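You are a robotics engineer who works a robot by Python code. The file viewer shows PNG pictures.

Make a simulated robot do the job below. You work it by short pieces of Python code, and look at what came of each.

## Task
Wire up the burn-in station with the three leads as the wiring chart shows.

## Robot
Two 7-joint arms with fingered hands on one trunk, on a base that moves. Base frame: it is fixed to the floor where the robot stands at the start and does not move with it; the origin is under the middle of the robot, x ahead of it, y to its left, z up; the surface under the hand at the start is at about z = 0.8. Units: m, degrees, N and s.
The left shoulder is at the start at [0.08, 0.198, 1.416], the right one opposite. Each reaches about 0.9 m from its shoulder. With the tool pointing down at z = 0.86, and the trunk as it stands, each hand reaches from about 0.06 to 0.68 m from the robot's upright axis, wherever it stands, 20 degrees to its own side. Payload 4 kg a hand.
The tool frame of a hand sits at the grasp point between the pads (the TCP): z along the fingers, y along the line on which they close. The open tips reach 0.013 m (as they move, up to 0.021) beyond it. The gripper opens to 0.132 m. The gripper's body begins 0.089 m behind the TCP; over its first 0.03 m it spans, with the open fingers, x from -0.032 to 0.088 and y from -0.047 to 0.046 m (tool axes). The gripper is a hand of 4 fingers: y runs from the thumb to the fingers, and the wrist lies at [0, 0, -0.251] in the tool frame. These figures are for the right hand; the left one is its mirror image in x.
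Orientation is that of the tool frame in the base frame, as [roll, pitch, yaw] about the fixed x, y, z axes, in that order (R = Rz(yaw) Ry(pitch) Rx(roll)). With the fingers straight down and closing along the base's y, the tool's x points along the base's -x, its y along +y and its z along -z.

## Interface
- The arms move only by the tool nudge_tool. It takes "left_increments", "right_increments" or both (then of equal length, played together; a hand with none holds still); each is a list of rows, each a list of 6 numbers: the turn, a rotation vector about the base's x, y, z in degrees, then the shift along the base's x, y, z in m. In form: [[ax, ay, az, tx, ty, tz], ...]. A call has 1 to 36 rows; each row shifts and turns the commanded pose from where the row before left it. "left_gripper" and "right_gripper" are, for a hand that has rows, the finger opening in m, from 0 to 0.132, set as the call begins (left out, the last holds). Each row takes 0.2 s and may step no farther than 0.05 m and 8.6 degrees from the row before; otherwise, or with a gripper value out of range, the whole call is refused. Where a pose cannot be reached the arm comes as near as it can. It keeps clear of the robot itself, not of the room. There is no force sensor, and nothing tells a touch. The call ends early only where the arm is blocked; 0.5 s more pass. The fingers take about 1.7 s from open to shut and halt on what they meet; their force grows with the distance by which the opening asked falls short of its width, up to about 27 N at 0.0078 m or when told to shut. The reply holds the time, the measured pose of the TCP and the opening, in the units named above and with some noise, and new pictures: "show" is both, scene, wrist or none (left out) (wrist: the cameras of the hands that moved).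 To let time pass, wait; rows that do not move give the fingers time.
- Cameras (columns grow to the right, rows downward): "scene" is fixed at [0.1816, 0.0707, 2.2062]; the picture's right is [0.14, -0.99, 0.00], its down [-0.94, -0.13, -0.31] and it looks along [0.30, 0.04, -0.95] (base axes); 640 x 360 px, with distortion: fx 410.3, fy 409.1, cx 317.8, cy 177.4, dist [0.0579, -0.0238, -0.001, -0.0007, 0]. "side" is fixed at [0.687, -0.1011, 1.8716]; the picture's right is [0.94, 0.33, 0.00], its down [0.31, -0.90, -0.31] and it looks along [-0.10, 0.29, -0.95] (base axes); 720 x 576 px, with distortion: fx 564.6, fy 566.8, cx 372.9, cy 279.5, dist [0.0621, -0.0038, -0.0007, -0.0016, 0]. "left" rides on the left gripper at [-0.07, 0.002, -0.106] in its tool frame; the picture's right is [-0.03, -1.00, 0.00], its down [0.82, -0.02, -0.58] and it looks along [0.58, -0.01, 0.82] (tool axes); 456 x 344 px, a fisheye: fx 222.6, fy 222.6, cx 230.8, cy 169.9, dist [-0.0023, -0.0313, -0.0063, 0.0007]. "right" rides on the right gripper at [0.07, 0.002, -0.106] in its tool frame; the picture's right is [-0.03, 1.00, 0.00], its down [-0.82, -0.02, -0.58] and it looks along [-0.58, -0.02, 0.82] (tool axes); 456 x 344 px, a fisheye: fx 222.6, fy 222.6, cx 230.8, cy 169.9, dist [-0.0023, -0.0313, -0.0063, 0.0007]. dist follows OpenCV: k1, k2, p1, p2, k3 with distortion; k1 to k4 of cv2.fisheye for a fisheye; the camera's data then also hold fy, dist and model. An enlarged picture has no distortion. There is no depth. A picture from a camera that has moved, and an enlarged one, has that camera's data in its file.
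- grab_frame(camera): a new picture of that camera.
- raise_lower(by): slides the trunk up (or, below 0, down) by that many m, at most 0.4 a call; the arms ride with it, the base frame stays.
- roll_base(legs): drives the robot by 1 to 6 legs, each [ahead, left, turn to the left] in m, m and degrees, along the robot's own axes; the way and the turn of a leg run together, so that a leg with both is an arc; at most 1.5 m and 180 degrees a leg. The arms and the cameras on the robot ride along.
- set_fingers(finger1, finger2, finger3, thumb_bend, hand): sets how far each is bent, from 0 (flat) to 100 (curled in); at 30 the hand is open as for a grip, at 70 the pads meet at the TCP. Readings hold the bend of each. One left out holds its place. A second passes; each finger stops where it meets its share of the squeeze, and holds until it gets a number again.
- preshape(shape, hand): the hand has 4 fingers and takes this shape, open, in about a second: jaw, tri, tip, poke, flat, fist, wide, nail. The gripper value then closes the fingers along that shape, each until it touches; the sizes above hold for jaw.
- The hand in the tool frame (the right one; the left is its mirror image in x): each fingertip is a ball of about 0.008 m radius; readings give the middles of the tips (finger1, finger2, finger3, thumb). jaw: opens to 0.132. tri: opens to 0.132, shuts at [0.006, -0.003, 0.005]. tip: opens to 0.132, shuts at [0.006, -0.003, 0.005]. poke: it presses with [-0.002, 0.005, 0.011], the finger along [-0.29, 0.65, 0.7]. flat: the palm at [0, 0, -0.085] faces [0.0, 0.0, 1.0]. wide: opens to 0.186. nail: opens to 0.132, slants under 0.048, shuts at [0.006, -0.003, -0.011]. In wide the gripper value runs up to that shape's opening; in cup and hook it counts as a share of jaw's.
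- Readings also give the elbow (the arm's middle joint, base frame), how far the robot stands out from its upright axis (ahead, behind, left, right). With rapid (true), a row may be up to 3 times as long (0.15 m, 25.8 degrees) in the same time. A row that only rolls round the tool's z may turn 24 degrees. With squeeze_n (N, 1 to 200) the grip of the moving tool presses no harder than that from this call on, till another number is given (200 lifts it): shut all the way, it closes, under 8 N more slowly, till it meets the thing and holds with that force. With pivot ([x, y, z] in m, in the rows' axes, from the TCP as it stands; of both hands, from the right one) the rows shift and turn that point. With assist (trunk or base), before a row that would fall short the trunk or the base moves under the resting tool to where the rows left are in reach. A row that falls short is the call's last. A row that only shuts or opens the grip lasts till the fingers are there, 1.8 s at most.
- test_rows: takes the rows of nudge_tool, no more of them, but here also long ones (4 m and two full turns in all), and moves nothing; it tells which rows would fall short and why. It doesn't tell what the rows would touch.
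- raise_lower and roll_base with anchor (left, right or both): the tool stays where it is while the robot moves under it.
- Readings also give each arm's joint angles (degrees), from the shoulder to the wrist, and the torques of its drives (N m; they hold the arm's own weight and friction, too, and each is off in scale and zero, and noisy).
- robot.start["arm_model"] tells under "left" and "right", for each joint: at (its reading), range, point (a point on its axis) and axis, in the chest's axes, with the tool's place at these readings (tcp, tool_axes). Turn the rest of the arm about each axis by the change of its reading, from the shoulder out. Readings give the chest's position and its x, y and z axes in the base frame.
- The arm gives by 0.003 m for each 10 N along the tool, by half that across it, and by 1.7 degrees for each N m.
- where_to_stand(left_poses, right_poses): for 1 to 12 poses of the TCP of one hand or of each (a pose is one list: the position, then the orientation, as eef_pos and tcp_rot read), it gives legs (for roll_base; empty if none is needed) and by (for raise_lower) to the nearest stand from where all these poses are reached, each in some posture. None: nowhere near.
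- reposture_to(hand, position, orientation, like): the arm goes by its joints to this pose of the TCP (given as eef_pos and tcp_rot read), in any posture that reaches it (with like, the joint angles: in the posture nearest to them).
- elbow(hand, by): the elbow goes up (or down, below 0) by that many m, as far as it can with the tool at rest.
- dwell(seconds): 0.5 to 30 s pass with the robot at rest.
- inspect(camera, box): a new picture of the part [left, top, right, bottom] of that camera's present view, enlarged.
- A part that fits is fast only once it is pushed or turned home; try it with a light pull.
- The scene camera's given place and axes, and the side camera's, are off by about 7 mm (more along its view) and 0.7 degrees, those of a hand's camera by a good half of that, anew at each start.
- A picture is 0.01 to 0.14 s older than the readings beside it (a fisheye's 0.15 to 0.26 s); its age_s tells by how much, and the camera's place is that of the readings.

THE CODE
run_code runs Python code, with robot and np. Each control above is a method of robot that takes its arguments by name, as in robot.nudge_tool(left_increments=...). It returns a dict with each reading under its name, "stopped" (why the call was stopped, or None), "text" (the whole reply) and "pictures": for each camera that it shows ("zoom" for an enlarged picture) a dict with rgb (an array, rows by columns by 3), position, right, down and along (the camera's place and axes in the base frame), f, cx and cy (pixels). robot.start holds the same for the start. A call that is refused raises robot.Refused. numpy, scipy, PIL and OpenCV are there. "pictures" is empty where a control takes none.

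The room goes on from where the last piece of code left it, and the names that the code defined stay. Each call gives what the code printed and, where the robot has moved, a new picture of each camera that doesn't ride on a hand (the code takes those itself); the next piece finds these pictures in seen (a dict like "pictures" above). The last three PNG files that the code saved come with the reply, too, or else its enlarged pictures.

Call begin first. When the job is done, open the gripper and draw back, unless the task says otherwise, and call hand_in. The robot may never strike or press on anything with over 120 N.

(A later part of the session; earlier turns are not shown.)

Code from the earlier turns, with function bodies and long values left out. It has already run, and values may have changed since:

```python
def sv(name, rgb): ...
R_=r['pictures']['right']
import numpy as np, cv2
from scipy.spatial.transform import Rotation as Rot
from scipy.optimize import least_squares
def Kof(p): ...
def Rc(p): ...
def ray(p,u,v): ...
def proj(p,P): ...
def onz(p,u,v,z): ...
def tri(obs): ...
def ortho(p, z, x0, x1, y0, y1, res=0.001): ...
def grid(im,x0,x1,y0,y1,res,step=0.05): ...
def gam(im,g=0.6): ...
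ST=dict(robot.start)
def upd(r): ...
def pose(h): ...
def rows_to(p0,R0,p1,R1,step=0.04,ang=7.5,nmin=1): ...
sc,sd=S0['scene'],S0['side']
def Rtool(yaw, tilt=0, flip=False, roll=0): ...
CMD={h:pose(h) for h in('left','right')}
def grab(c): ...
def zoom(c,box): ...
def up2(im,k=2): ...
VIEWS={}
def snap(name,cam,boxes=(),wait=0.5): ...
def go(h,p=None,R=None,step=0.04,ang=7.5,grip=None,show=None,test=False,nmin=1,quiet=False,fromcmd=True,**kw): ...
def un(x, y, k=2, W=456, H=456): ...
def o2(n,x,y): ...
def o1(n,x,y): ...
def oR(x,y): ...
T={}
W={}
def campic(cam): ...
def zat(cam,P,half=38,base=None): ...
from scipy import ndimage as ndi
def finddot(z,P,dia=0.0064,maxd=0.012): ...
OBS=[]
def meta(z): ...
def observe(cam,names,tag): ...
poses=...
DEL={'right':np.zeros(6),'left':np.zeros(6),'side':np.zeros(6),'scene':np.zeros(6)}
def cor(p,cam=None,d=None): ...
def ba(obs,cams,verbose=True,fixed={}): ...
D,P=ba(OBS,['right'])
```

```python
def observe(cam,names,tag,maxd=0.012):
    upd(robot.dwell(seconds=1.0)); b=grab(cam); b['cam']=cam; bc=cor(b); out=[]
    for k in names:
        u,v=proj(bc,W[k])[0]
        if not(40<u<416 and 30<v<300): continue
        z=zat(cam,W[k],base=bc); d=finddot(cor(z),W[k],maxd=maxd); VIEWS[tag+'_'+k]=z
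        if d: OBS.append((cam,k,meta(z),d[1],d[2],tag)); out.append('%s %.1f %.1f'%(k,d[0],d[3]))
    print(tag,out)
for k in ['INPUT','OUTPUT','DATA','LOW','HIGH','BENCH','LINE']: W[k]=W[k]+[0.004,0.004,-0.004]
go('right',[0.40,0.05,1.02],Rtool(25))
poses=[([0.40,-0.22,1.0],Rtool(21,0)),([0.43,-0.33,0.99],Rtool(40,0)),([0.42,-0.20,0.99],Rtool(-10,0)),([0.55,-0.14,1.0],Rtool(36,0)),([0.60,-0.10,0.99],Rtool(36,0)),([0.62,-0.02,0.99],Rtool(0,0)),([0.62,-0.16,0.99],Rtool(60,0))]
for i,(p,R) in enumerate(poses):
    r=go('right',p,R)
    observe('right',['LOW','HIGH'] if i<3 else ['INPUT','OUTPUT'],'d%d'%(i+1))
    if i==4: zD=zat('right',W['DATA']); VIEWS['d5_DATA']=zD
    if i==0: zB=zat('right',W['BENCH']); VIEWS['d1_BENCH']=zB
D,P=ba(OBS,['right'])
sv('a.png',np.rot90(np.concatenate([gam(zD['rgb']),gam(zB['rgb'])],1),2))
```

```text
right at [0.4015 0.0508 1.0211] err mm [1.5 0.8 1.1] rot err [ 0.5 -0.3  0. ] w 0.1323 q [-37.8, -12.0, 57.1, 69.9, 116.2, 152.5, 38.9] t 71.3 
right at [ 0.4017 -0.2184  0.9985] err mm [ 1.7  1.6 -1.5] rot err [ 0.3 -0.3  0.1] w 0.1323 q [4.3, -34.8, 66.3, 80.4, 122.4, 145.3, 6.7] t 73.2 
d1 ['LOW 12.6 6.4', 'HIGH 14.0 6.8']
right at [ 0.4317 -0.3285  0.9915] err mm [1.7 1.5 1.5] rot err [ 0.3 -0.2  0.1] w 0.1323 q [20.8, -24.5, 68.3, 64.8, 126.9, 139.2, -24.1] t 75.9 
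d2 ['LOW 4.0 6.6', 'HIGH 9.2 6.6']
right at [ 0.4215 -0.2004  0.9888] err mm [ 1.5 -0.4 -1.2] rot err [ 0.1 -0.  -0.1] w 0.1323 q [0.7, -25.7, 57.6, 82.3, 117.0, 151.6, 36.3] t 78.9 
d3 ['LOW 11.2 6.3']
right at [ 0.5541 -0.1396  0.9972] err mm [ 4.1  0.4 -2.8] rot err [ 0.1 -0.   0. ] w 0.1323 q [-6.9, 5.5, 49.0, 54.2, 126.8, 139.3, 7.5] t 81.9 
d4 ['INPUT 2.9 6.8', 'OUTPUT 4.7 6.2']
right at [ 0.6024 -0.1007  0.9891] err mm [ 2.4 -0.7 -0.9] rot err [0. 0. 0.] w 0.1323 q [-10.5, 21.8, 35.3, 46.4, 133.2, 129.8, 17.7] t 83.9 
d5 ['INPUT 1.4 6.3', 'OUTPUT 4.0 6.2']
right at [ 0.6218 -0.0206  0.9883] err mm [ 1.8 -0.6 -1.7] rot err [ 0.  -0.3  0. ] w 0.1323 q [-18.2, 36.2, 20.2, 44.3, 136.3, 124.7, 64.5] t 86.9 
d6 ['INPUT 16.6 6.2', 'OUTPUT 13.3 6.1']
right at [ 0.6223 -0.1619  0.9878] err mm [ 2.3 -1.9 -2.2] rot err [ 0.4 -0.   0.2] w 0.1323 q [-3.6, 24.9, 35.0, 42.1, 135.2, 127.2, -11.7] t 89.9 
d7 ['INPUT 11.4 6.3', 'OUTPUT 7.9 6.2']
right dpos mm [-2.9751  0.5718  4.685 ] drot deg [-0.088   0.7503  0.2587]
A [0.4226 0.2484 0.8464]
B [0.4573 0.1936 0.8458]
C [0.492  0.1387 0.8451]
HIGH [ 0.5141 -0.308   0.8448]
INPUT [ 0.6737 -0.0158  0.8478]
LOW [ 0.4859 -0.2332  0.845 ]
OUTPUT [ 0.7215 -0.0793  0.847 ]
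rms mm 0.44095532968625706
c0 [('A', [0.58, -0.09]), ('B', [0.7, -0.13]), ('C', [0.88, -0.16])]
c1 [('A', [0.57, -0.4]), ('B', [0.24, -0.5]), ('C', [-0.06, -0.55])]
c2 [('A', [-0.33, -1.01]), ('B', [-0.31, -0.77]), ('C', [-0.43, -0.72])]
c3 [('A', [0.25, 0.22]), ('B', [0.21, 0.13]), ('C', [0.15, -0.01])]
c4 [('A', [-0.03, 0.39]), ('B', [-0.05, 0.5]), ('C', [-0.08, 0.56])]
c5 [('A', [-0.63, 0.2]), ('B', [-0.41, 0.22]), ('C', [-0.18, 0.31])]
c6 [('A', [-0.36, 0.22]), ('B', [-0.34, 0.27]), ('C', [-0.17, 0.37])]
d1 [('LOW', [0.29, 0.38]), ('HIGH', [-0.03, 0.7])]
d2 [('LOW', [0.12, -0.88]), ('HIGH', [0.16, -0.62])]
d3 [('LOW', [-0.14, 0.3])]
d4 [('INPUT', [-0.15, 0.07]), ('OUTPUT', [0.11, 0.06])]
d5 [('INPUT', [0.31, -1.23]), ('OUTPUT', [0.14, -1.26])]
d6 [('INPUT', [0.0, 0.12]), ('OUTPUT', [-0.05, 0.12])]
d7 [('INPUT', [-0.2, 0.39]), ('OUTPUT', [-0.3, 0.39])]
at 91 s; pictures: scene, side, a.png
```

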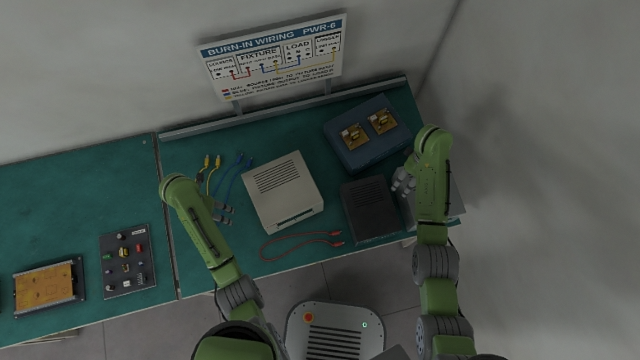

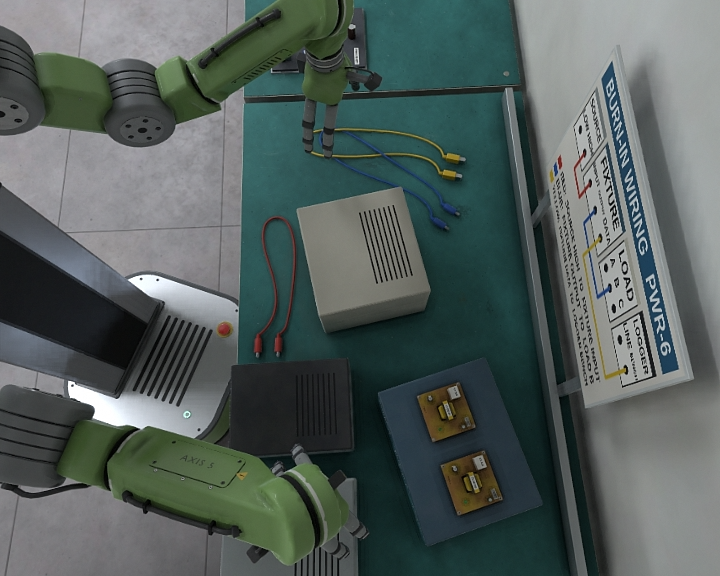

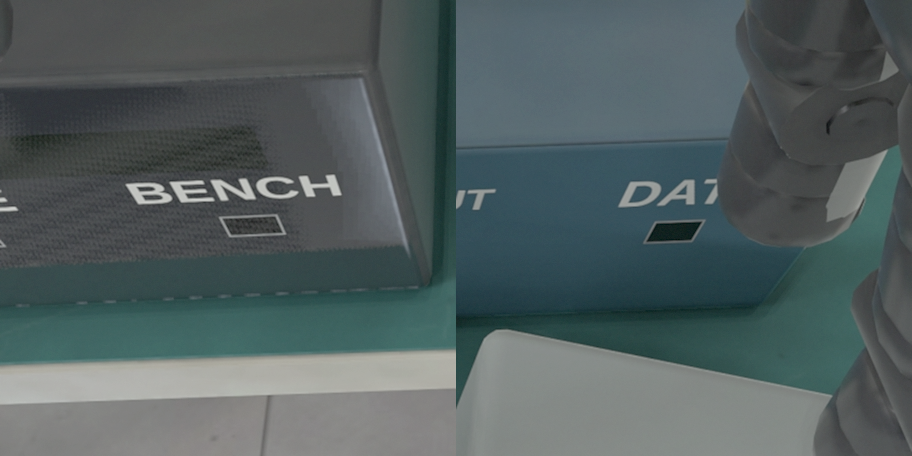

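```python
DEL.update(D); W.update(P)
R_['cam']='right'
for k,o in T.items():
    X,res=tri([(cor(p),u,v) for p,u,v in o]); print(k,X,np.round(res*1000,1))
    if k not in P: W[k]=X
AM=robot.start['arm_model']
def fk(h,q):
    m=AM[h]; R=np.eye(3); t=np.zeros(3); pts=[]
    for i in range(7):
        a=np.array(m['axis'][i]); a=a/np.linalg.norm(a); p=np.array(m['point'][i])
        Ri=Rot.from_rotvec(a*np.radians(q[i]-m['at'][i])).as_matrix()
        pts.append(R@p+t); t=R@(p-Ri@p)+t; R=R@Ri
    Rt=np.array(m['tool_axes']).T; U,S_,Vt=np.linalg.svd(Rt); Rt=U@Vt
    return R@np.array(m['tcp'])+t, R@Rt, np.array(pts)
def chest(): return np.array(ST['chest position']), np.array(ST['chest axes']).T
c,Cx=chest(); p,R,pts=fk('right',ST['right_joint angles']); print(c+Cx@p,pose('right')[0],Rot.from_matrix(Cx@R@pose('right')[1].T).as_rotvec(degrees=True))
def ik(h,p,R,q0=None,c=None,head=None):
    c0,Cx=chest(); c=c0 if c is None else np.array(c,float)
    if head is not None: Cx=Rot.from_euler('z',head,degrees=True).as_matrix()
    q0=np.array(ST[h+'_joint angles'] if q0 is None else q0,float); rg=np.array(AM[h]['range'])
    q0=np.clip(q0,rg[:,0]+3.1,rg[:,1]-3.1)
    def f(q):
        pp,RR,_=fk(h,q); return np.r_[(c+Cx@pp-p)*1000,Rot.from_matrix(Cx@RR@R.T).as_rotvec()*300,(q-q0)*0.003]
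    s=least_squares(f,q0,bounds=(rg[:,0]+3,rg[:,1]-3)); e=f(s.x)
    return np.round(s.x,0),round(np.linalg.norm(e[:3]),1),round(np.degrees(np.linalg.norm(e[3:6])/300),1)
def hv(a): return np.array([np.cos(np.radians(a)),np.sin(np.radians(a)),0.])
for cx,cz in [(0,1.415),(0,1.3),(0.08,1.3),(0.12,1.35)]:
    print('chest',cx,cz)
    for k,yaw,tl in [('INPUT',37,0),('OUTPUT',37,0),('DATA',37,0),('HIGH',21,15),('BENCH',22,15),('B',32,15)]:
        print('  ',k,ik('right',W[k]-hv(yaw)*0.03,Rtool(yaw,tl),c=[cx,0,cz]))
```

```text
INPUT [ 0.6758 -0.0137  0.8443] [0.4 0.4]
OUTPUT [ 0.7215 -0.0786  0.8467] [0.3 0.5 0.5 1.1]
DATA [ 0.7696 -0.1425  0.8457] [0.2 0.2]
LOW [ 0.4857 -0.2327  0.846 ] [0.5 0.5]
BENCH [ 0.4386 -0.1195  0.8477] [1. 1.]
LINE [ 0.4114 -0.0556  0.8487] [0.9 0.9]
A [0.4219 0.2454 0.8486] [0.6 0.6]
B [0.4559 0.1907 0.8482] [0.5 0.5]
C [0.4905 0.1359 0.8481] [0.4 0.4]
fixTFL [0.649  0.021  0.8854] [0. 0.]
fixTFR [ 0.7942 -0.1762  0.8863] [0.2 1.1 1.3]
fixTBL [0.8015 0.1342 0.8912] [0.8 1.1 0.4]
logTBR [ 0.6387 -0.0797  0.9083] [0.5 0.3 1.  1.4]
logTFR [ 0.4551 -0.1549  0.9067] [0.6 0.6]
logTFL [ 0.4002 -0.0182  0.9083] [0.2 0.2]
logBFR [ 0.4541 -0.156   0.8086] [0.7 0.7]
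srcTBL [ 0.6558 -0.123   0.9302] [0.8 0.8 0.5 1.3]
srcBFL [ 0.4706 -0.1908  0.8046] [0.7 0.7]
tabFR [ 0.5244 -0.3721  0.7983] [0.8 0.8]
red1tip [0.4445 0.0326 0.811 ] [0.1 0.1]
red2tip [0.4085 0.0195 0.8132] [0.3 0.3]
[ 0.6199 -0.1614  0.9886] [ 0.6219 -0.1615  0.988 ] [ 0.0701 -0.1151 -0.1241]
chest 0 1.415
   INPUT (array([-16.,  62., -12.,  19., 158.,  78.,  47.]), np.float64(18.1), np.float64(2.5))
   OUTPUT (array([ -9.,  62., -12.,  19., 159.,  75.,  41.]), np.float64(37.7), np.float64(5.1))
   DATA (array([ -3.,  63., -12.,  19., 160.,  73.,  36.]), np.float64(63.0), np.float64(8.3))
   HIGH (array([ 22.,  -8.,  30.,  72., 160.,  99.,  16.]), np.float64(0.0), np.float64(0.0))
   BENCH (array([ -9., -26.,  28.,  93., 154.,  97.,  48.]), np.float64(0.0), np.float64(0.0))
   B (array([-49.,  11.,  21.,  58., 149.,  90.,  81.]), np.float64(0.0), np.float64(0.0))
chest 0 1.3
   INPUT (array([-16.,  50.,  10.,  30., 145., 109.,  34.]), np.float64(0.0), np.float64(0.0))
   OUTPUT (array([ -9.,  72., -12.,  19., 152.,  93.,  35.]), np.float64(8.2), np.float64(1.2))
   DATA (array([ -3.,  73., -12.,  19., 154.,  89.,  30.]), np.float64(32.7), np.float64(4.8))
   HIGH (array([ 22., -11.,  40.,  83., 146., 126.,   5.]), np.float64(0.0), np.float64(0.0))
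   BENCH (array([ -9., -26.,  35., 107., 138., 127.,  33.]), np.float64(0.0), np.float64(0.0))
   B (array([-49.,   8.,  31.,  71., 137., 116.,  67.]), np.float64(0.0), np.float64(0.0))
chest 0.08 1.3
   INPUT (array([-19.,  21.,  32.,  50., 134., 128.,  26.]), np.float64(0.0), np.float64(0.0))
   OUTPUT (array([-11.,  30.,  26.,  43., 138., 122.,  22.]), np.float64(0.0), np.float64(0.0))
   DATA (array([ -4.,  46.,  13.,  31., 144., 110.,  21.]), np.float64(0.0), np.float64(0.0))
   HIGH (array([ 28., -25.,  41.,  98., 144., 131.,  -3.]), np.float64(0.0), np.float64(0.0))
   BENCH (array([-13., -39.,  30., 123., 139., 124.,  38.]), np.float64(0.0), np.float64(0.0))
   B (array([-57.,  -2.,  32.,  82., 131., 122.,  71.]), np.float64(0.0), np.float64(0.0))
chest 0.12 1.35
   INPUT (array([-20.,  12.,  31.,  56., 137., 123.,  30.]), np.float64(0.0), np.float64(0.0))
   OUTPUT (array([-12.,  20.,  27.,  49., 140., 118.,  25.]), np.float64(0.0), np.float64(0.0))
   DATA (array([ -4.,  33.,  19.,  38., 145., 110.,  22.]), np.float64(0.0), np.float64(0.0))
   HIGH (array([ 32., -30.,  35., 101., 152., 119.,  -1.]), np.float64(0.0), np.float64(0.0))
   BENCH (array([-16., -45.,  24., 123., 148., 105.,  51.]), np.float64(0.0), np.float64(0.0))
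   B (array([-62.,  -6.,  29.,  82., 135., 113.,  82.]), np.float64(0.0), np.float64(0.0))
at 91 s; pictures: none, as the robot has not moved
```

```python
# camera pose in tool frame (nominal from current reading), corrected
b=grab('right'); b['cam']='right'; pt,Rt=pose('right')
CT={}
def camtool(cam):
    b=grab(cam); b['cam']=cam; pt,Rt=pose(cam)
    return Rt.T@(b['position']-pt), Rt.T@Rc(b)
CT['right']=camtool('right'); print(CT['right'])
def intool(p,cam):
    q=dict(p); q['position']=CT[cam][0]; q['right'],q['down'],q['along']=CT[cam][1].T; q['cam']=cam; return cor(q)
def plane_img(q,O,eu,ev,ur,vr,res):
    us=np.arange(ur[0],ur[1],res); vs=np.arange(vr[0],vr[1],res); U,Vv=np.meshgrid(us,vs)
    P=np.array(O)+U[...,None]*np.array(eu)+Vv[...,None]*np.array(ev)
    uv=proj(q,P.reshape(-1,3)).astype(np.float32).reshape(len(vs),len(us),2)
    return cv2.remap(np.asarray(q['rgb']),uv[...,0],uv[...,1],cv2.INTER_CUBIC)
def ticks(im,ur,vr,res,step=0.01):
    im=np.ascontiguousarray(im).copy()
    for u in np.arange(np.ceil(ur[0]/step)*step,ur[1],step):
        x=int(round((u-ur[0])/res)); cv2.putText(im,'%d'%round(u*1000),(x-8,12),0,0.35,(255,255,0),1)
        for v in np.arange(np.ceil(vr[0]/step)*step,vr[1],step):
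            y=int(round((v-vr[0])/res)); cv2.circle(im,(x,y),1,(255,255,0),-1)
    for v in np.arange(np.ceil(vr[0]/step)*step,vr[1],step):
        y=int(round((v-vr[0])/res)); cv2.putText(im,'%d'%round(v*1000),(2,y+4),0,0.35,(255,255,0),1)
    return im
q=intool(VIEWS['shape_jaw'],'right')
ims=[]
for x in [0.018,-0.018]:
    im=plane_img(q,[x,0,0],[0,1,0],[0,0,1],(-0.09,0.09),(-0.105,0.025),0.00025); ims.append(ticks(gam(im),(-0.09,0.09),(-0.105,0.025),0.00025))
sv('a.png',np.concatenate(ims,0))
print(proj(q,[[0.018,0.0136,0.0052],[-0.0183,0.0144,0.0058]]))
```

```text
(array([ 0.069 ,  0.0021, -0.1061]), array([[-0.027 , -0.816 , -0.5774],
       [ 0.9996, -0.0226, -0.0147],
       [-0.001 , -0.5775,  0.8164]]))
[[257.4148 125.0058]
 [256.1856 178.7393]]
at 91 s; pictures: a.png
```

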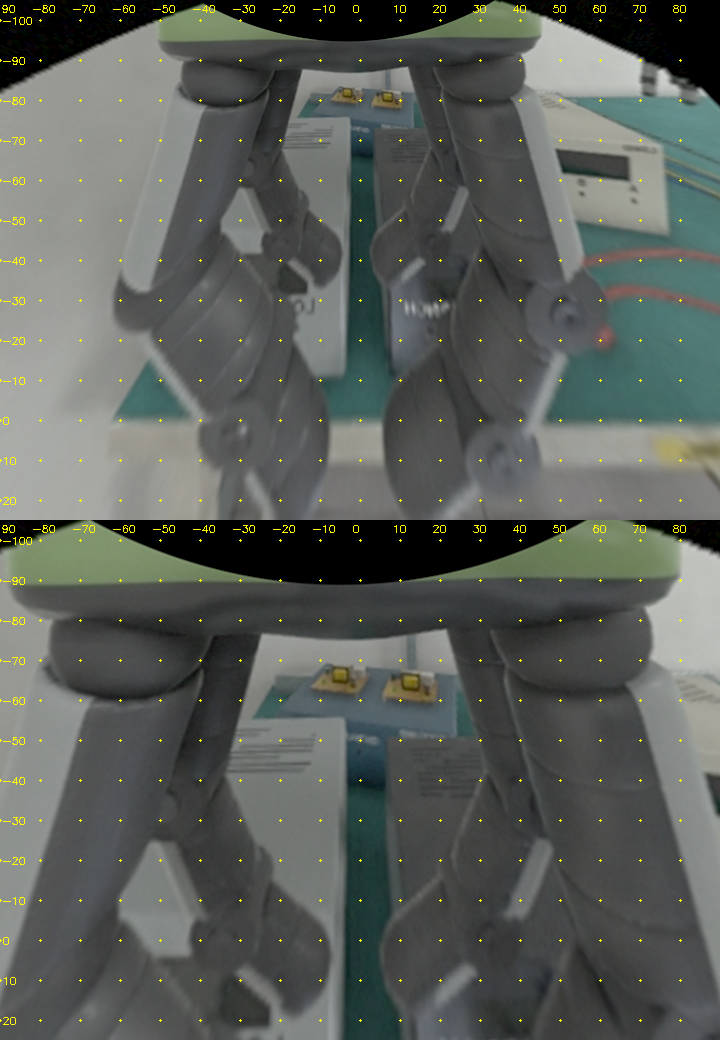

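```python
z1=zoom('left',[130,0,250,120]); z2=zoom('left',[140,70,230,160])
sv('a.png',np.concatenate([gam(z1['rgb']),gam(z2['rgb'])],1))
CMD['left']=pose('left')
go('left',[0.416,0.452,1.10])
go('left',[0.22,0.56,1.12])
go('right',[0.55,-0.16,1.10],Rtool(36))
print(ST['stands out'])
```

```text
left at [0.4149 0.4527 1.102 ] err mm [-1.1  0.7  2. ] rot err [0. 0. 0.] w 0.132 q [37.4, -13.4, 82.6, 48.8, 73.4, -163.0, 126.0] t 92.0 
left at [0.2221 0.5626 1.1197] err mm [ 2.1  2.6 -0.3] rot err [ 0.2 -0.3  0.1] w 0.132 q [69.2, -23.5, 94.3, 47.9, 75.5, -165.0, 96.1] t 93.9 
right at [ 0.5512 -0.1602  1.1027] err mm [ 1.2 -0.2  2.7] rot err [ 0.3 -0.4  0.2] w 0.1323 q [-4.3, 3.1, 69.5, 43.9, 112.6, 156.9, -9.5] t 95.2 
[0.622, 0.275, 0.646, 0.275]
at 95 s; pictures: scene, side, a.png
```

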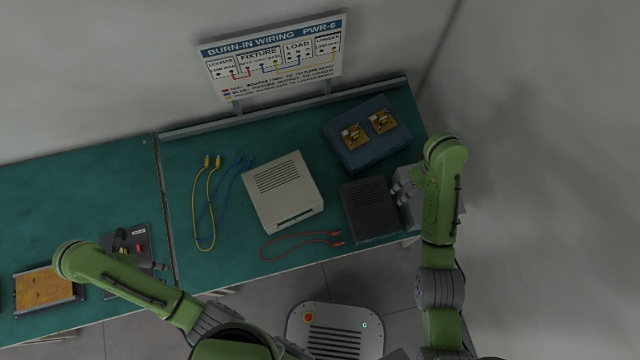

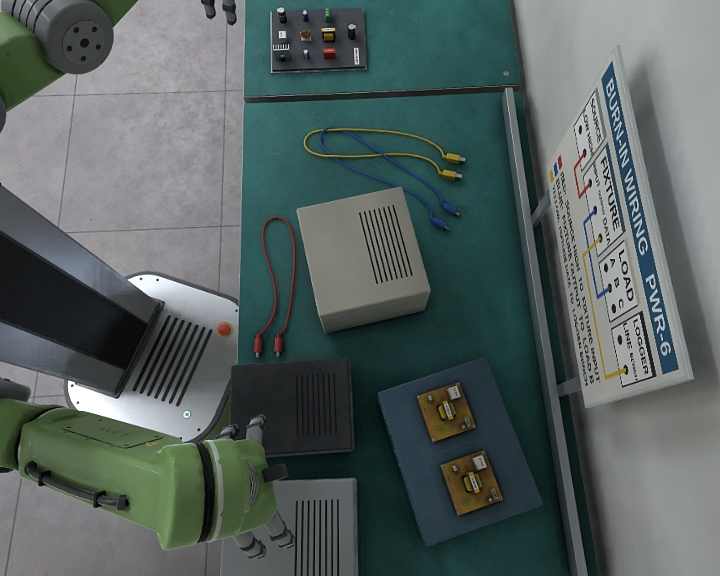

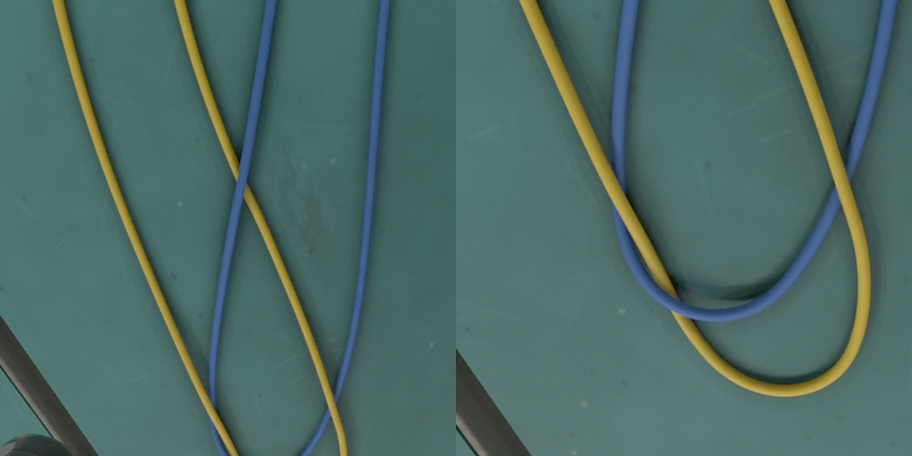

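```python
print('estop',tri([(sc,308,317),(sd,224,329)]))
E=tri([(sc,308,317),(sd,224,329)])[0]
for uv in [(165,303),(125,395),(66,400),(215,445),(140,273)]: print(uv,onz(sd,*uv,E[2]-0.02))
REF0=zoom('side',[365,345,555,555])
r=upd(robot.roll_base(legs=[[0.11,0,0]])); print(r['stopped'],r['robot x, y, heading'])
r=upd(robot.raise_lower(by=-0.08)); print(r['text'])
def sync():
    upd(robot.dwell(seconds=0.6))
    for h in CMD: CMD[h]=pose(h)
sync()
```

```text
estop (array([0.1487, 0.1133, 0.2454]), array([0.0032, 0.0032]))
(165, 303) [-0.0546  0.1351  0.2254]
(125, 395) [-0.0411 -0.1457  0.2254]
(66, 400) [-0.1882 -0.2094  0.2254]
(215, 445) [ 0.2543 -0.189   0.2254]
(140, 273) [-0.1664  0.1964  0.2254]
None [0.1118, -0.001, -0.1]
clock: 98.6
left_eef_pos: [0.3322, 0.5627, 1.0419]
left_tcp_rot: [179.6, 0.2, 179.9]
left_grip_width: 0.132
left_shape: jaw
left_bend: [30.0, 30.0, 30.0, 30.0]
left_fingertips: [[-0.0183, 0.0743, 0.0051], [0.0185, 0.0739, 0.0054], [0.0181, -0.0739, 0.0056], [-0.0184, -0.0737, 0.005]]
left_joint angles: [69.1, -23.5, 93.3, 49.1, 75.5, -165.1, 96.3]
left_joint torques: [0.54, 13.85, 9.78, 7.65, -0.13, 0.2, 0.05]
left_elbow: [0.2287, 0.2971, 1.1797]
right_eef_pos: [0.6617, -0.1604, 1.0223]
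right_tcp_rot: [179.9, 0.2, -143.8]
right_grip_width: 0.1323
right_shape: jaw
right_bend: [30.0, 30.0, 30.0, 30.0]
right_fingertips: [[0.0184, 0.0738, 0.0058], [-0.0179, 0.074, 0.0049], [-0.0177, -0.075, 0.0049], [0.018, -0.0734, 0.0054]]
right_joint angles: [-4.3, 3.6, 67.9, 45.2, 111.6, 157.9, -10.4]
right_joint torques: [0.48, 15.9, 9.99, 6.02, 0.27, 0.06, -0.05]
right_elbow: [0.3712, -0.1834, 1.1701]
trunk travel left (down, up): [-0.762, 0.078]
robot x, y, heading: [0.1114, -0.001, -0.1]
stands out: [0.622, 0.275, 0.646, 0.275]
chest position: [0.1142, 0.0017, 1.3574]
chest axes: [[1.0, 0.0, -0.0018], [0.0, 1.0, -0.0009], [0.0018, 0.0009, 1.0]]
at 99 s; pictures: scene, side, 197_zoom.png
```

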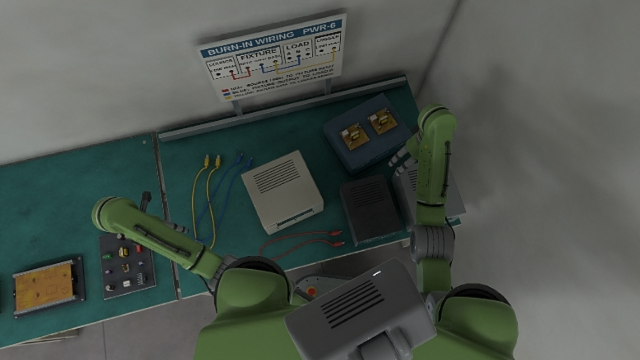

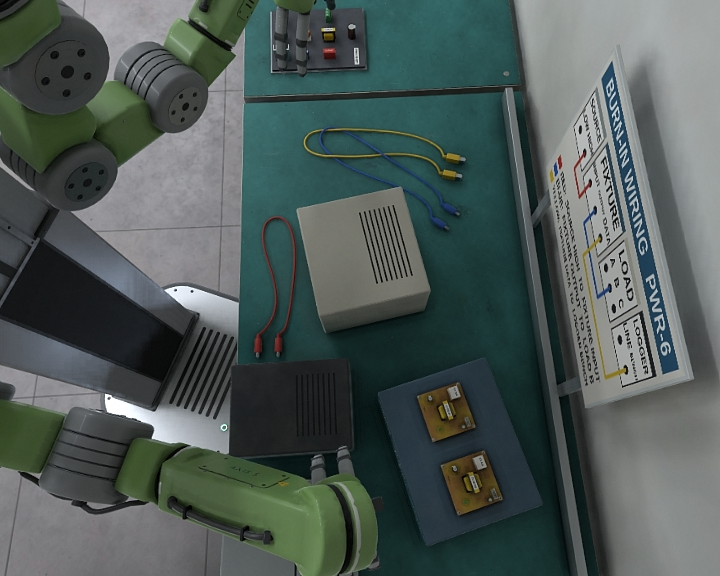

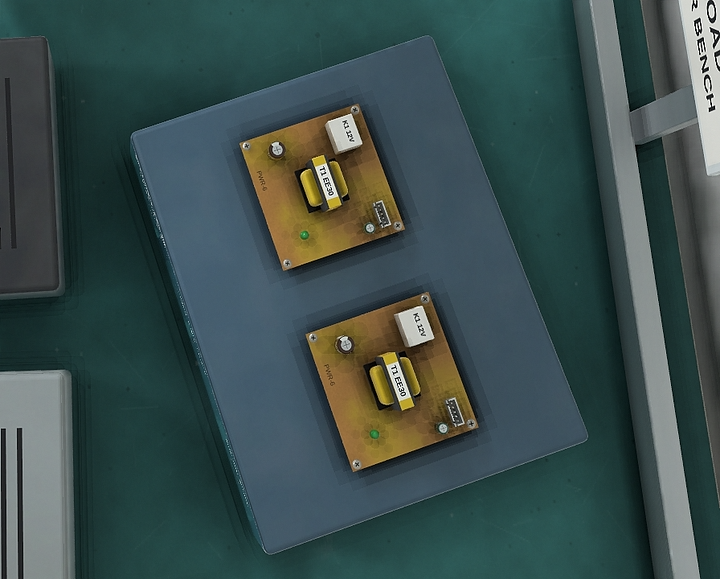

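```python
FY=36.5
def lat(a): return np.array([np.sin(np.radians(a)),-np.cos(np.radians(a)),0.])  # to the right
go('right',[0.62,-0.09,1.0],Rtool(FY))
observe('right',['INPUT','OUTPUT'],'e1')
b=grab('right'); b['cam']='right'; z=zoom('right',[130,40,330,240]); z['cam']='right'; zc=cor(z)
def mark(z,pts,k=2,g=0.6,rot=True):
    im=up2(gam(z['rgb'],g),k); H,Wd=im.shape[:2]
    if rot: im=np.ascontiguousarray(np.rot90(im,2))
    for n,P in pts.items():
        u,v=proj(z,P)[0]; u=(u+.5)*k-.5; v=(v+.5)*k-.5
        if rot: u,v=Wd-1-u,H-1-v
        if abs(u)<5000 and abs(v)<5000:
            cv2.drawMarker(im,(int(round(u)),int(round(v))),(255,0,255),cv2.MARKER_CROSS,9,1); cv2.putText(im,n,(int(u)+6,int(v)-6),0,0.4,(255,255,0),1)
    return im
sv('a.png',mark(zc,W))
for o in OBS[-2:]:
    q=cor(o[2]); print(o[1],(proj(q,W[o[1]])[0]-o[3:5])*((W[o[1]]-q['position'])@q['along'])/q['f']*1000)
```

```text
right at [ 0.6209 -0.09    1.0001] err mm [0.9 0.  0.1] rot err [ 0.  -0.2 -0.3] w 0.1323 q [-13.9, -7.6, 72.0, 49.1, 118.7, 149.4, 6.5] t 100.2 
e1 ['INPUT 5.3 6.1', 'OUTPUT 4.6 6.1']
INPUT [0.5617 1.0929]
OUTPUT [0.4318 0.9956]
at 101 s; pictures: scene, side, a.png
```

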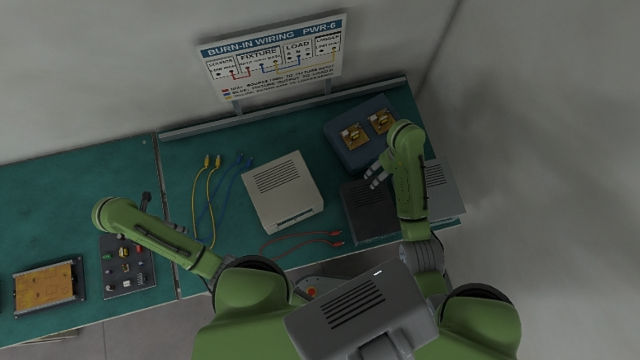

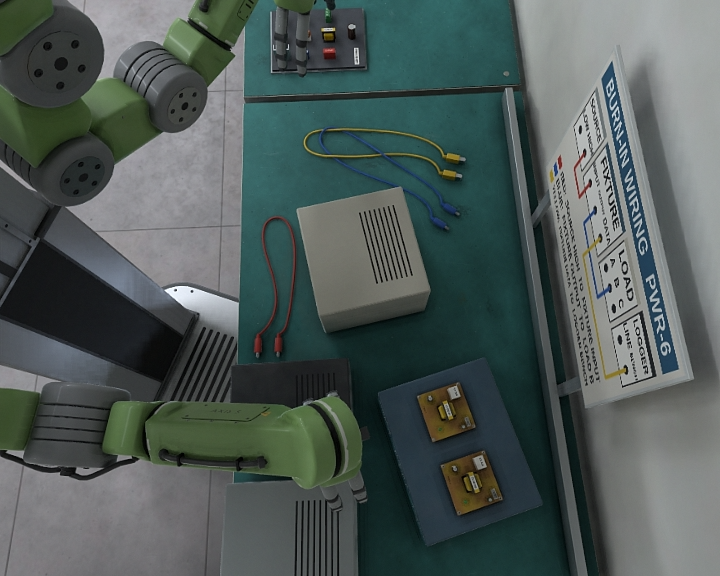

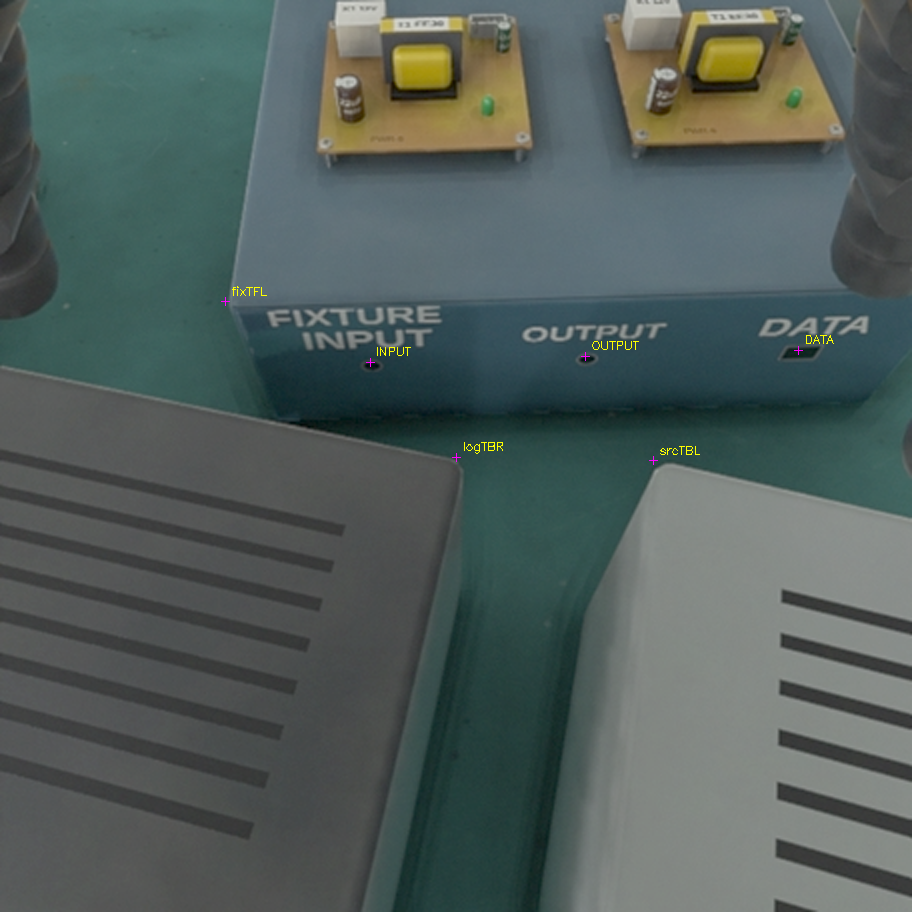

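```python
FY=36.8; n=hv(FY); l=lat(FY)
p0=W['INPUT']+l*0.052-n*0.031; p0[2]=0.877
go('right',p0+[0,0,0.075],Rtool(FY),grip=0.016)
upd(robot.dwell(seconds=1.5))
go('right',p0+[0,0,0.03],step=0.015)
go('right',p0,step=0.008)
upd(robot.dwell(seconds=0.8))
print(pose('right')[0]-p0, ST['right_joint torques'],ST['right_fingertips'])
z=zoom('right',[130,40,330,240]); z['cam']='right'; sv('a.png',mark(cor(z),W))
REF1=zoom('side',[365,345,555,555]); sv('b.png',REF1['rgb'])
```

```text
right at [ 0.6822 -0.0755  0.9488] err mm [ 2.2  0.5 -3.2] rot err [-0.1  0.3 -0.3] w 0.1009 q [-13.7, 12.1, 48.5, 45.3, 129.9, 134.6, 17.1] t 102.0 
right at [ 0.6816 -0.0772  0.9061] err mm [ 1.6 -1.2 -0.9] rot err [ 0.  -0.   0.1] w 0.0161 q [-13.7, 13.6, 40.1, 48.1, 134.8, 127.2, 21.6] t 104.7 
right at [ 0.68   -0.0766  0.8779] err mm [ 0.  -0.6  0.9] rot err [0.1 0.1 0.1] w 0.0161 q [-13.8, 14.8, 35.1, 49.3, 137.4, 123.0, 24.2] t 105.8 
[ 0.     -0.0007  0.001 ] [0.57, 17.96, 9.98, 5.96, 0.19, 0.16, -0.1] [[0.0181, 0.0152, 0.0056], [-0.0179, 0.0151, 0.0049], [-0.0174, -0.016, 0.0047], [0.0187, -0.0164, 0.0052]]
at 107 s; pictures: scene, side, a.png, b.png
```

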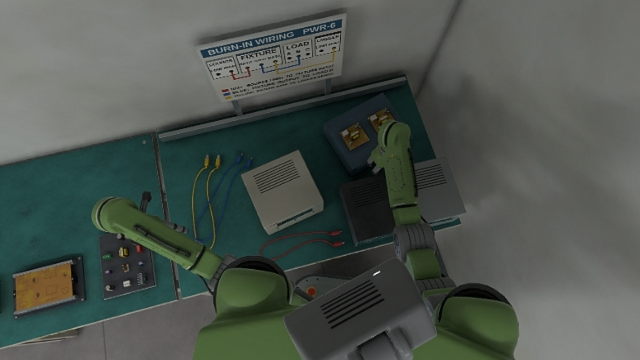

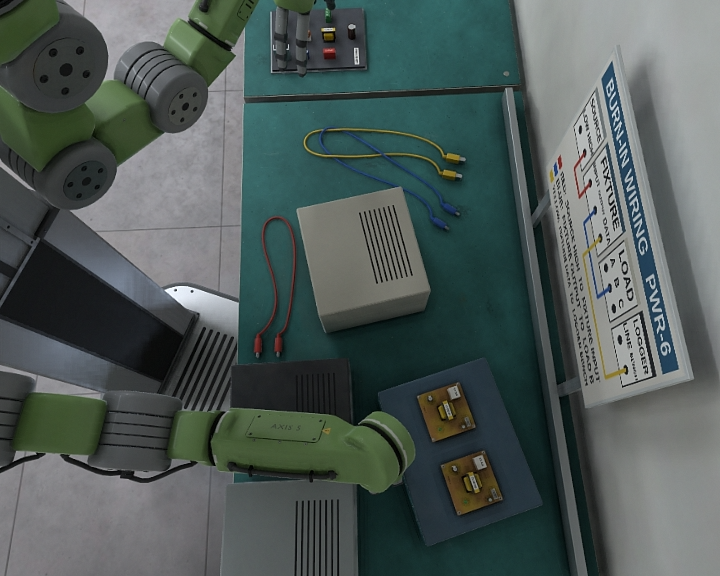

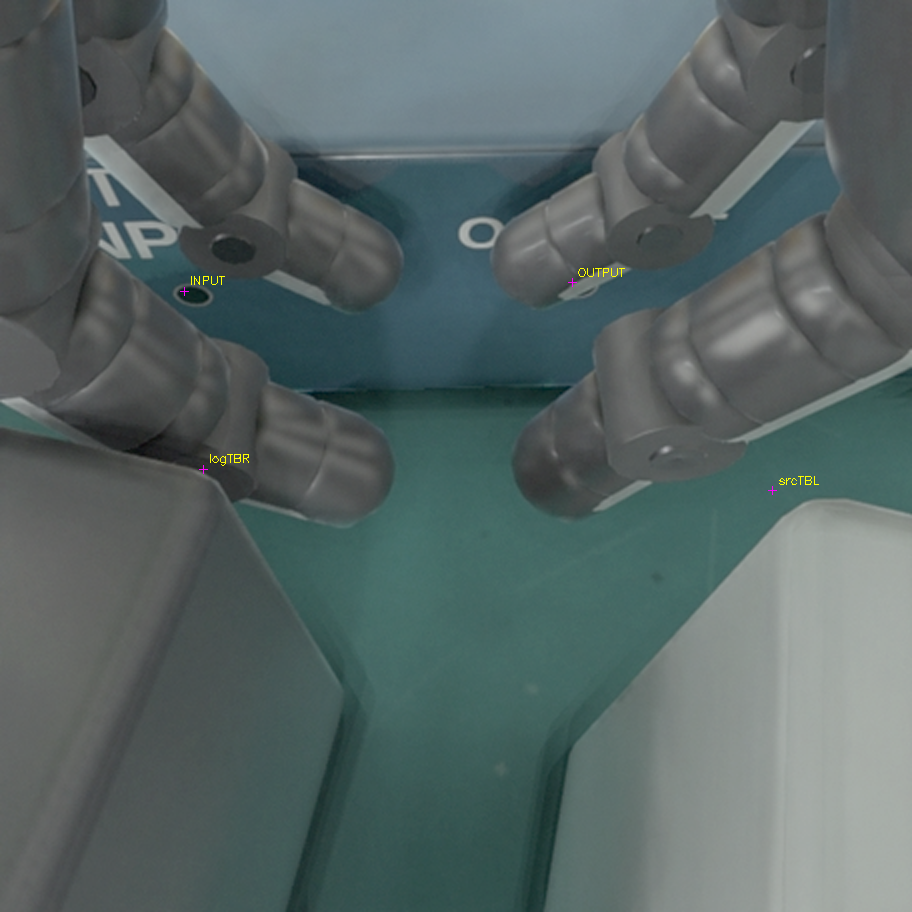

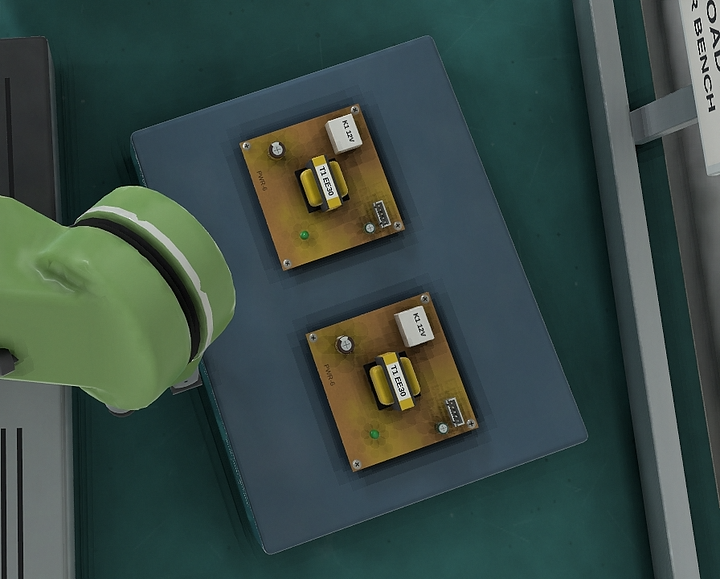

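```python
def jac(h):
    c,Cx=chest(); q=np.array(ST[h+'_joint angles'],float); p,R,_=fk(h,q); J=np.zeros((3,7))
    for i in range(7):
        d=q.copy(); d[i]+=0.1; J[:,i]=Cx@(fk(h,d)[0]-p)/np.radians(0.1)
    return J
def torq(h,n=3):
    return np.mean([upd(robot.dwell(seconds=0.5))[h+'_joint torques'] for i in range(n)],0)
def force(h,t,t0): return np.linalg.lstsq(jac(h).T,np.array(t)-t0,rcond=None)[0]
sift=cv2.SIFT_create()
def fixmove(z=None):
    z=z or zoom('side',[365,345,555,555])
    g0=cv2.cvtColor(REF0['rgb'],cv2.COLOR_RGB2GRAY); g1=cv2.cvtColor(z['rgb'],cv2.COLOR_RGB2GRAY)
    m=np.zeros_like(g0); cv2.fillPoly(m,[np.array([[238,140],[360,100],[482,430],[354,475]])],255)
    k0,d0=sift.detectAndCompute(g0,m); k1,d1=sift.detectAndCompute(g1,None)
    A=[];B=[]
    for ms in cv2.BFMatcher().knnMatch(d0,d1,k=2):
        for mm in ms:
            a=np.array(k0[mm.queryIdx].pt); b_=np.array(k1[mm.trainIdx].pt)
            if mm.distance<250 and np.linalg.norm(a-b_)<100: A.append(onz(REF0,*a,0.9)[:2]); B.append(onz(z,*b_,0.9)[:2]); break
    M,inl=cv2.estimateAffinePartial2D(np.array(A)*1000,np.array(B)*1000,ransacReprojThreshold=1.0)
    ang=np.degrees(np.arctan2(M[1,0],M[0,0])); f=lambda P:(M[:,:2]@(np.array(P[:2])*1000)+M[:,2])-np.array(P[:2])*1000
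    return ang,f(FIXC),f(W0['INPUT']),f(W0['DATA']),int(inl.sum())
W0={k:np.array(v) for k,v in W.items()}; FIXC=W0['OUTPUT']+n*0.095
t0=torq('right'); e0=pose('right')[0]-CMD['right'][0]
for i in range(1,8):
    go('right',p0+n*0.0015*i,quiet=True); t=torq('right',2)
    e=pose('right')[0]-CMD['right'][0]; F=force('right',t,t0); fm=fixmove()
    print(i,'err n %.1f'%(e@n*1000),'F',np.round(F,1),'Fn %.1f'%(F@n),'fix',np.round(fm[0],2),np.round(fm[1],1),fm[4], np.round(np.array(ST['right_fingertips'])[1:3,0]*1000,1), ST['right_tcp_rot'])
    if F@n>25 or e@n<-0.004: break
```

```text
1 err n 1.6 F [ 0.1 -0.1  0. ] Fn 0.0 fix 0.0 [ 0. -0.] 133 [-17.9 -17.4] [180.0, 0.0, -143.1]
2 err n 0.8 F [ 0.1 -0.1  0.2] Fn 0.0 fix -0.0 [-0. -0.] 132 [-17.9 -17.4] [180.0, 0.0, -143.1]
3 err n -0.2 F [ 0.5  0.1 -0.1] Fn 0.5 fix 0.01 [ 0. -0.] 131 [-17.9 -17.4] [180.0, 0.0, -143.1]
4 err n 0.8 F [ 2.6  1.1 -0.3] Fn 2.7 fix 0.01 [ 0. -0.] 134 [-18.  -17.8] [180.0, 0.1, -143.1]
5 err n -0.4 F [ 4.2  2.4 -0.8] Fn 4.8 fix 0.0 [ 0. -0.] 131 [-17.6 -17.8] [180.0, 0.0, -143.1]
6 err n -2.2 F [ 6.9  4.6 -2.2] Fn 8.3 fix 0.01 [ 0. -0.] 129 [-18.  -17.8] [179.9, 0.0, -143.1]
7 err n -3.4 F [ 9.7  6.5 -3. ] Fn 11.7 fix 0.01 [0. 0.] 121 [-18.7 -17.8] [179.9, 0.0, -143.1]
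at 119 s; pictures: scene, side, 240_zoom.png, 244_zoom.png, 248_zoom.png
```

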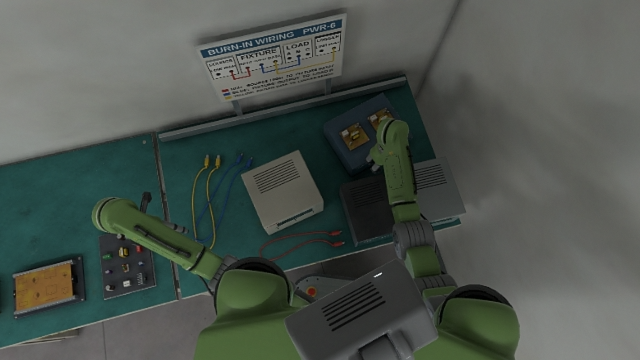

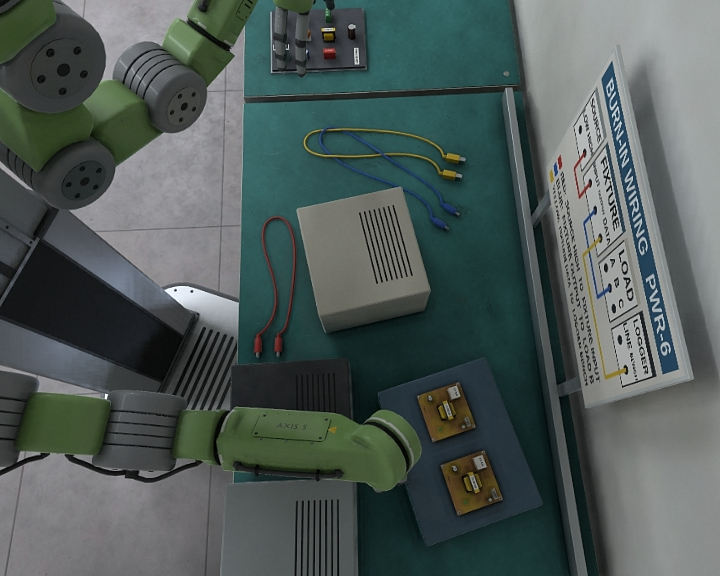

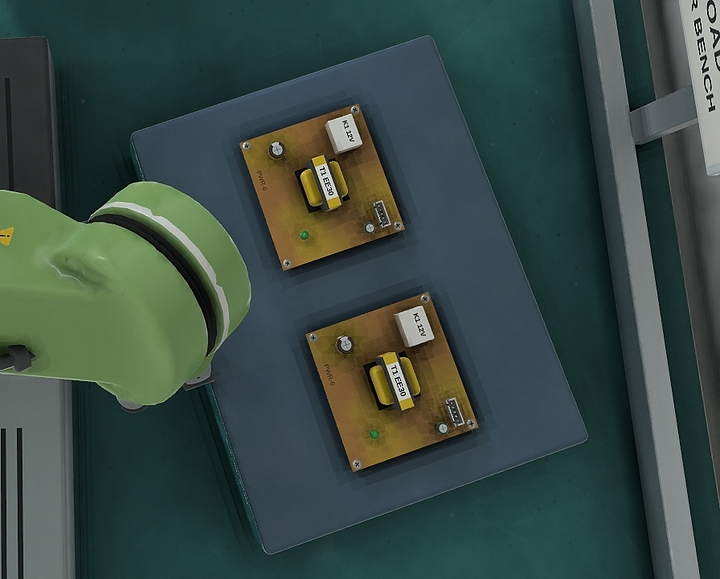

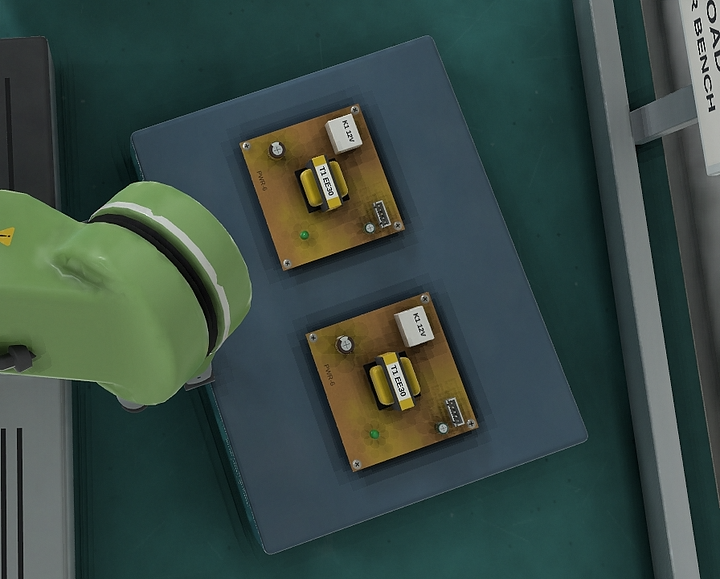

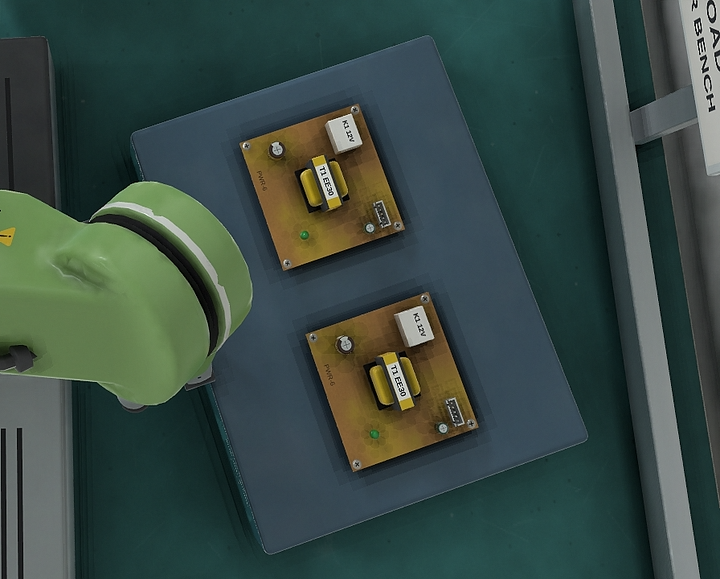

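```python
for i in range(8,15):
    go('right',p0+n*0.0015*i,quiet=True); t=torq('right',1)
    e=pose('right')[0]-CMD['right'][0]; F=force('right',t,t0); fm=fixmove()
    print(i,'err n %.1f'%(e@n*1000),'F',np.round(F,1),'Fn %.1f'%(F@n),'fix',np.round(fm[0],2),np.round(fm[1],1),fm[4], np.round(np.array(ST['right_fingertips'])[1:3,0]*1000,1), ST['right_tcp_rot'])
    if F@n>24 or np.linalg.norm(fm[1])>2: break
if np.linalg.norm(fm[1])<0.5:
    CMD['right']=(p0+n*0.0015*i,Rtool(FY)); go('right',p0)
sv('a.png',zoom('side',[365,345,555,555])['rgb'])
```

```text
8 err n -3.6 F [12.3  8.  -4.1] Fn 14.7 fix -0.0 [0. 0.] 122 [-18.1 -18.1] [-180.0, 0.0, -143.1]
9 err n -4.9 F [15.6 10.1 -4.9] Fn 18.6 fix 0.01 [0. 0.] 126 [-18.1 -17.8] [179.9, 0.0, -143.1]
10 err n -6.6 F [18.5 12.7 -5.8] Fn 22.4 fix -0.0 [0. 0.] 129 [-18.1 -17.8] [179.9, 0.0, -143.1]
11 err n -8.5 F [22.1 15.7 -8.6] Fn 27.0 fix -0.01 [0. 0.] 120 [-18.3 -17.9] [179.9, 0.1, -143.2]
right at [ 0.6812 -0.0776  0.8767] err mm [ 1.2 -1.6 -0.3] rot err [-0.  -0.1  0.1] w 0.0161 q [-13.7, 15.1, 34.6, 49.3, 137.7, 122.6, 24.4] t 125.1
at 125 s; pictures: scene, side, a.png
```

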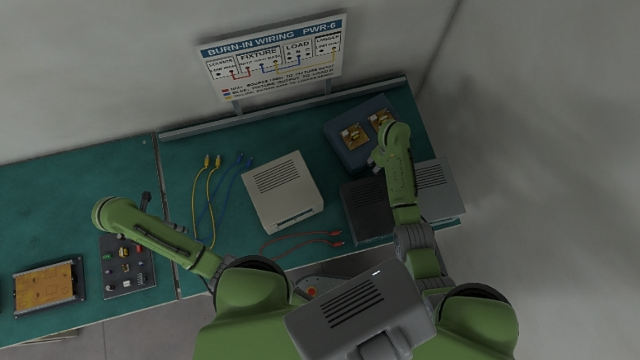

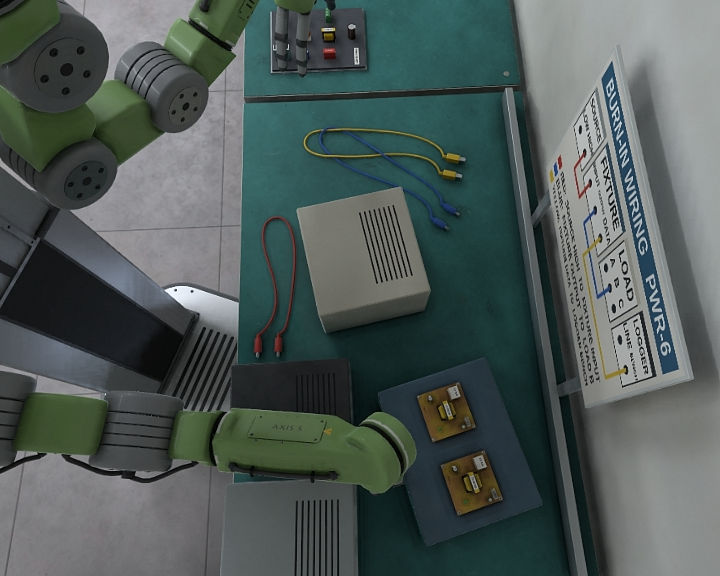

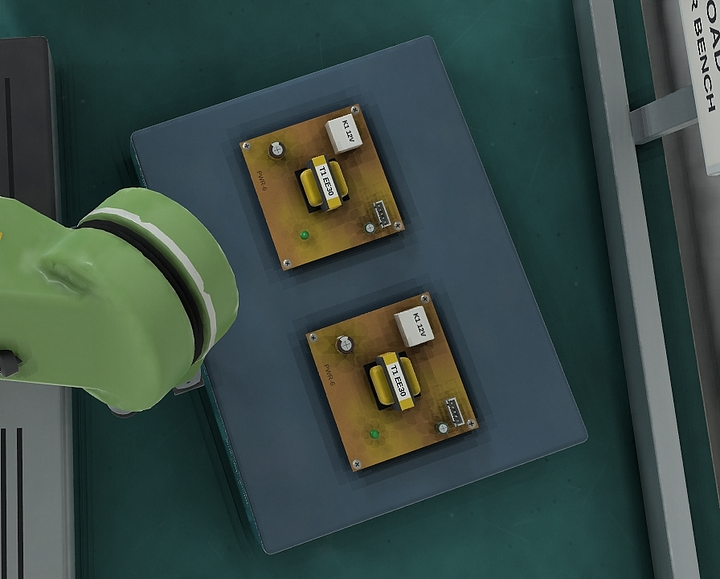

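```python
go('right',p0+[0,0,0.08],step=0.015)
go('right',p0+[0,0,0.2])
for tl in [30,60,90]: print(tl,ik('right',[0.80,-0.02,1.2],Rtool(20,tl)))
go('right',[0.80,-0.02,1.2],Rtool(20,80),test=True)
```

```text
right at [ 0.6798 -0.0759  0.9557] err mm [-0.2  0.1 -1.3] rot err [ 0.  -0.2  0.1] w 0.0161 q [-13.9, 13.0, 47.0, 49.5, 125.4, 140.9, 12.3] t 126.8 
right at [ 0.68   -0.0766  1.0743] err mm [ 0.  -0.6 -2.7] rot err [ 0.  -0.2  0.1] w 0.0161 q [-13.8, 13.5, 69.7, 32.2, 114.4, 154.5, 1.2] t 128.5 
30 (array([-15.,  30.,  53.,  47., 138., 125.,  42.]), np.float64(0.0), np.float64(0.0))
60 (array([-14.,   2.,  56.,  74., 160.,  85.,  61.]), np.float64(0.0), np.float64(0.0))
90 (array([-19.,  20., -12., 118., 161.,  42.,  86.]), np.float64(13.5), np.float64(5.4))
right hand would fall short: row 10, 11 (row 10: joint 5 at its end (1 is at the shoulder); short by 0.015 m and 6.0 degrees; another posture of the arm reaches the last pose; with assist the robot looks for a place from which the rows are in reach)
right fingertips at the last pose, as now bent (base frame): [[0.797, -0.004, 1.181], [0.803, -0.002, 1.217], [0.814, -0.032, 1.217], [0.808, -0.034, 1.181]]
at 128 s; pictures: scene, side
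```

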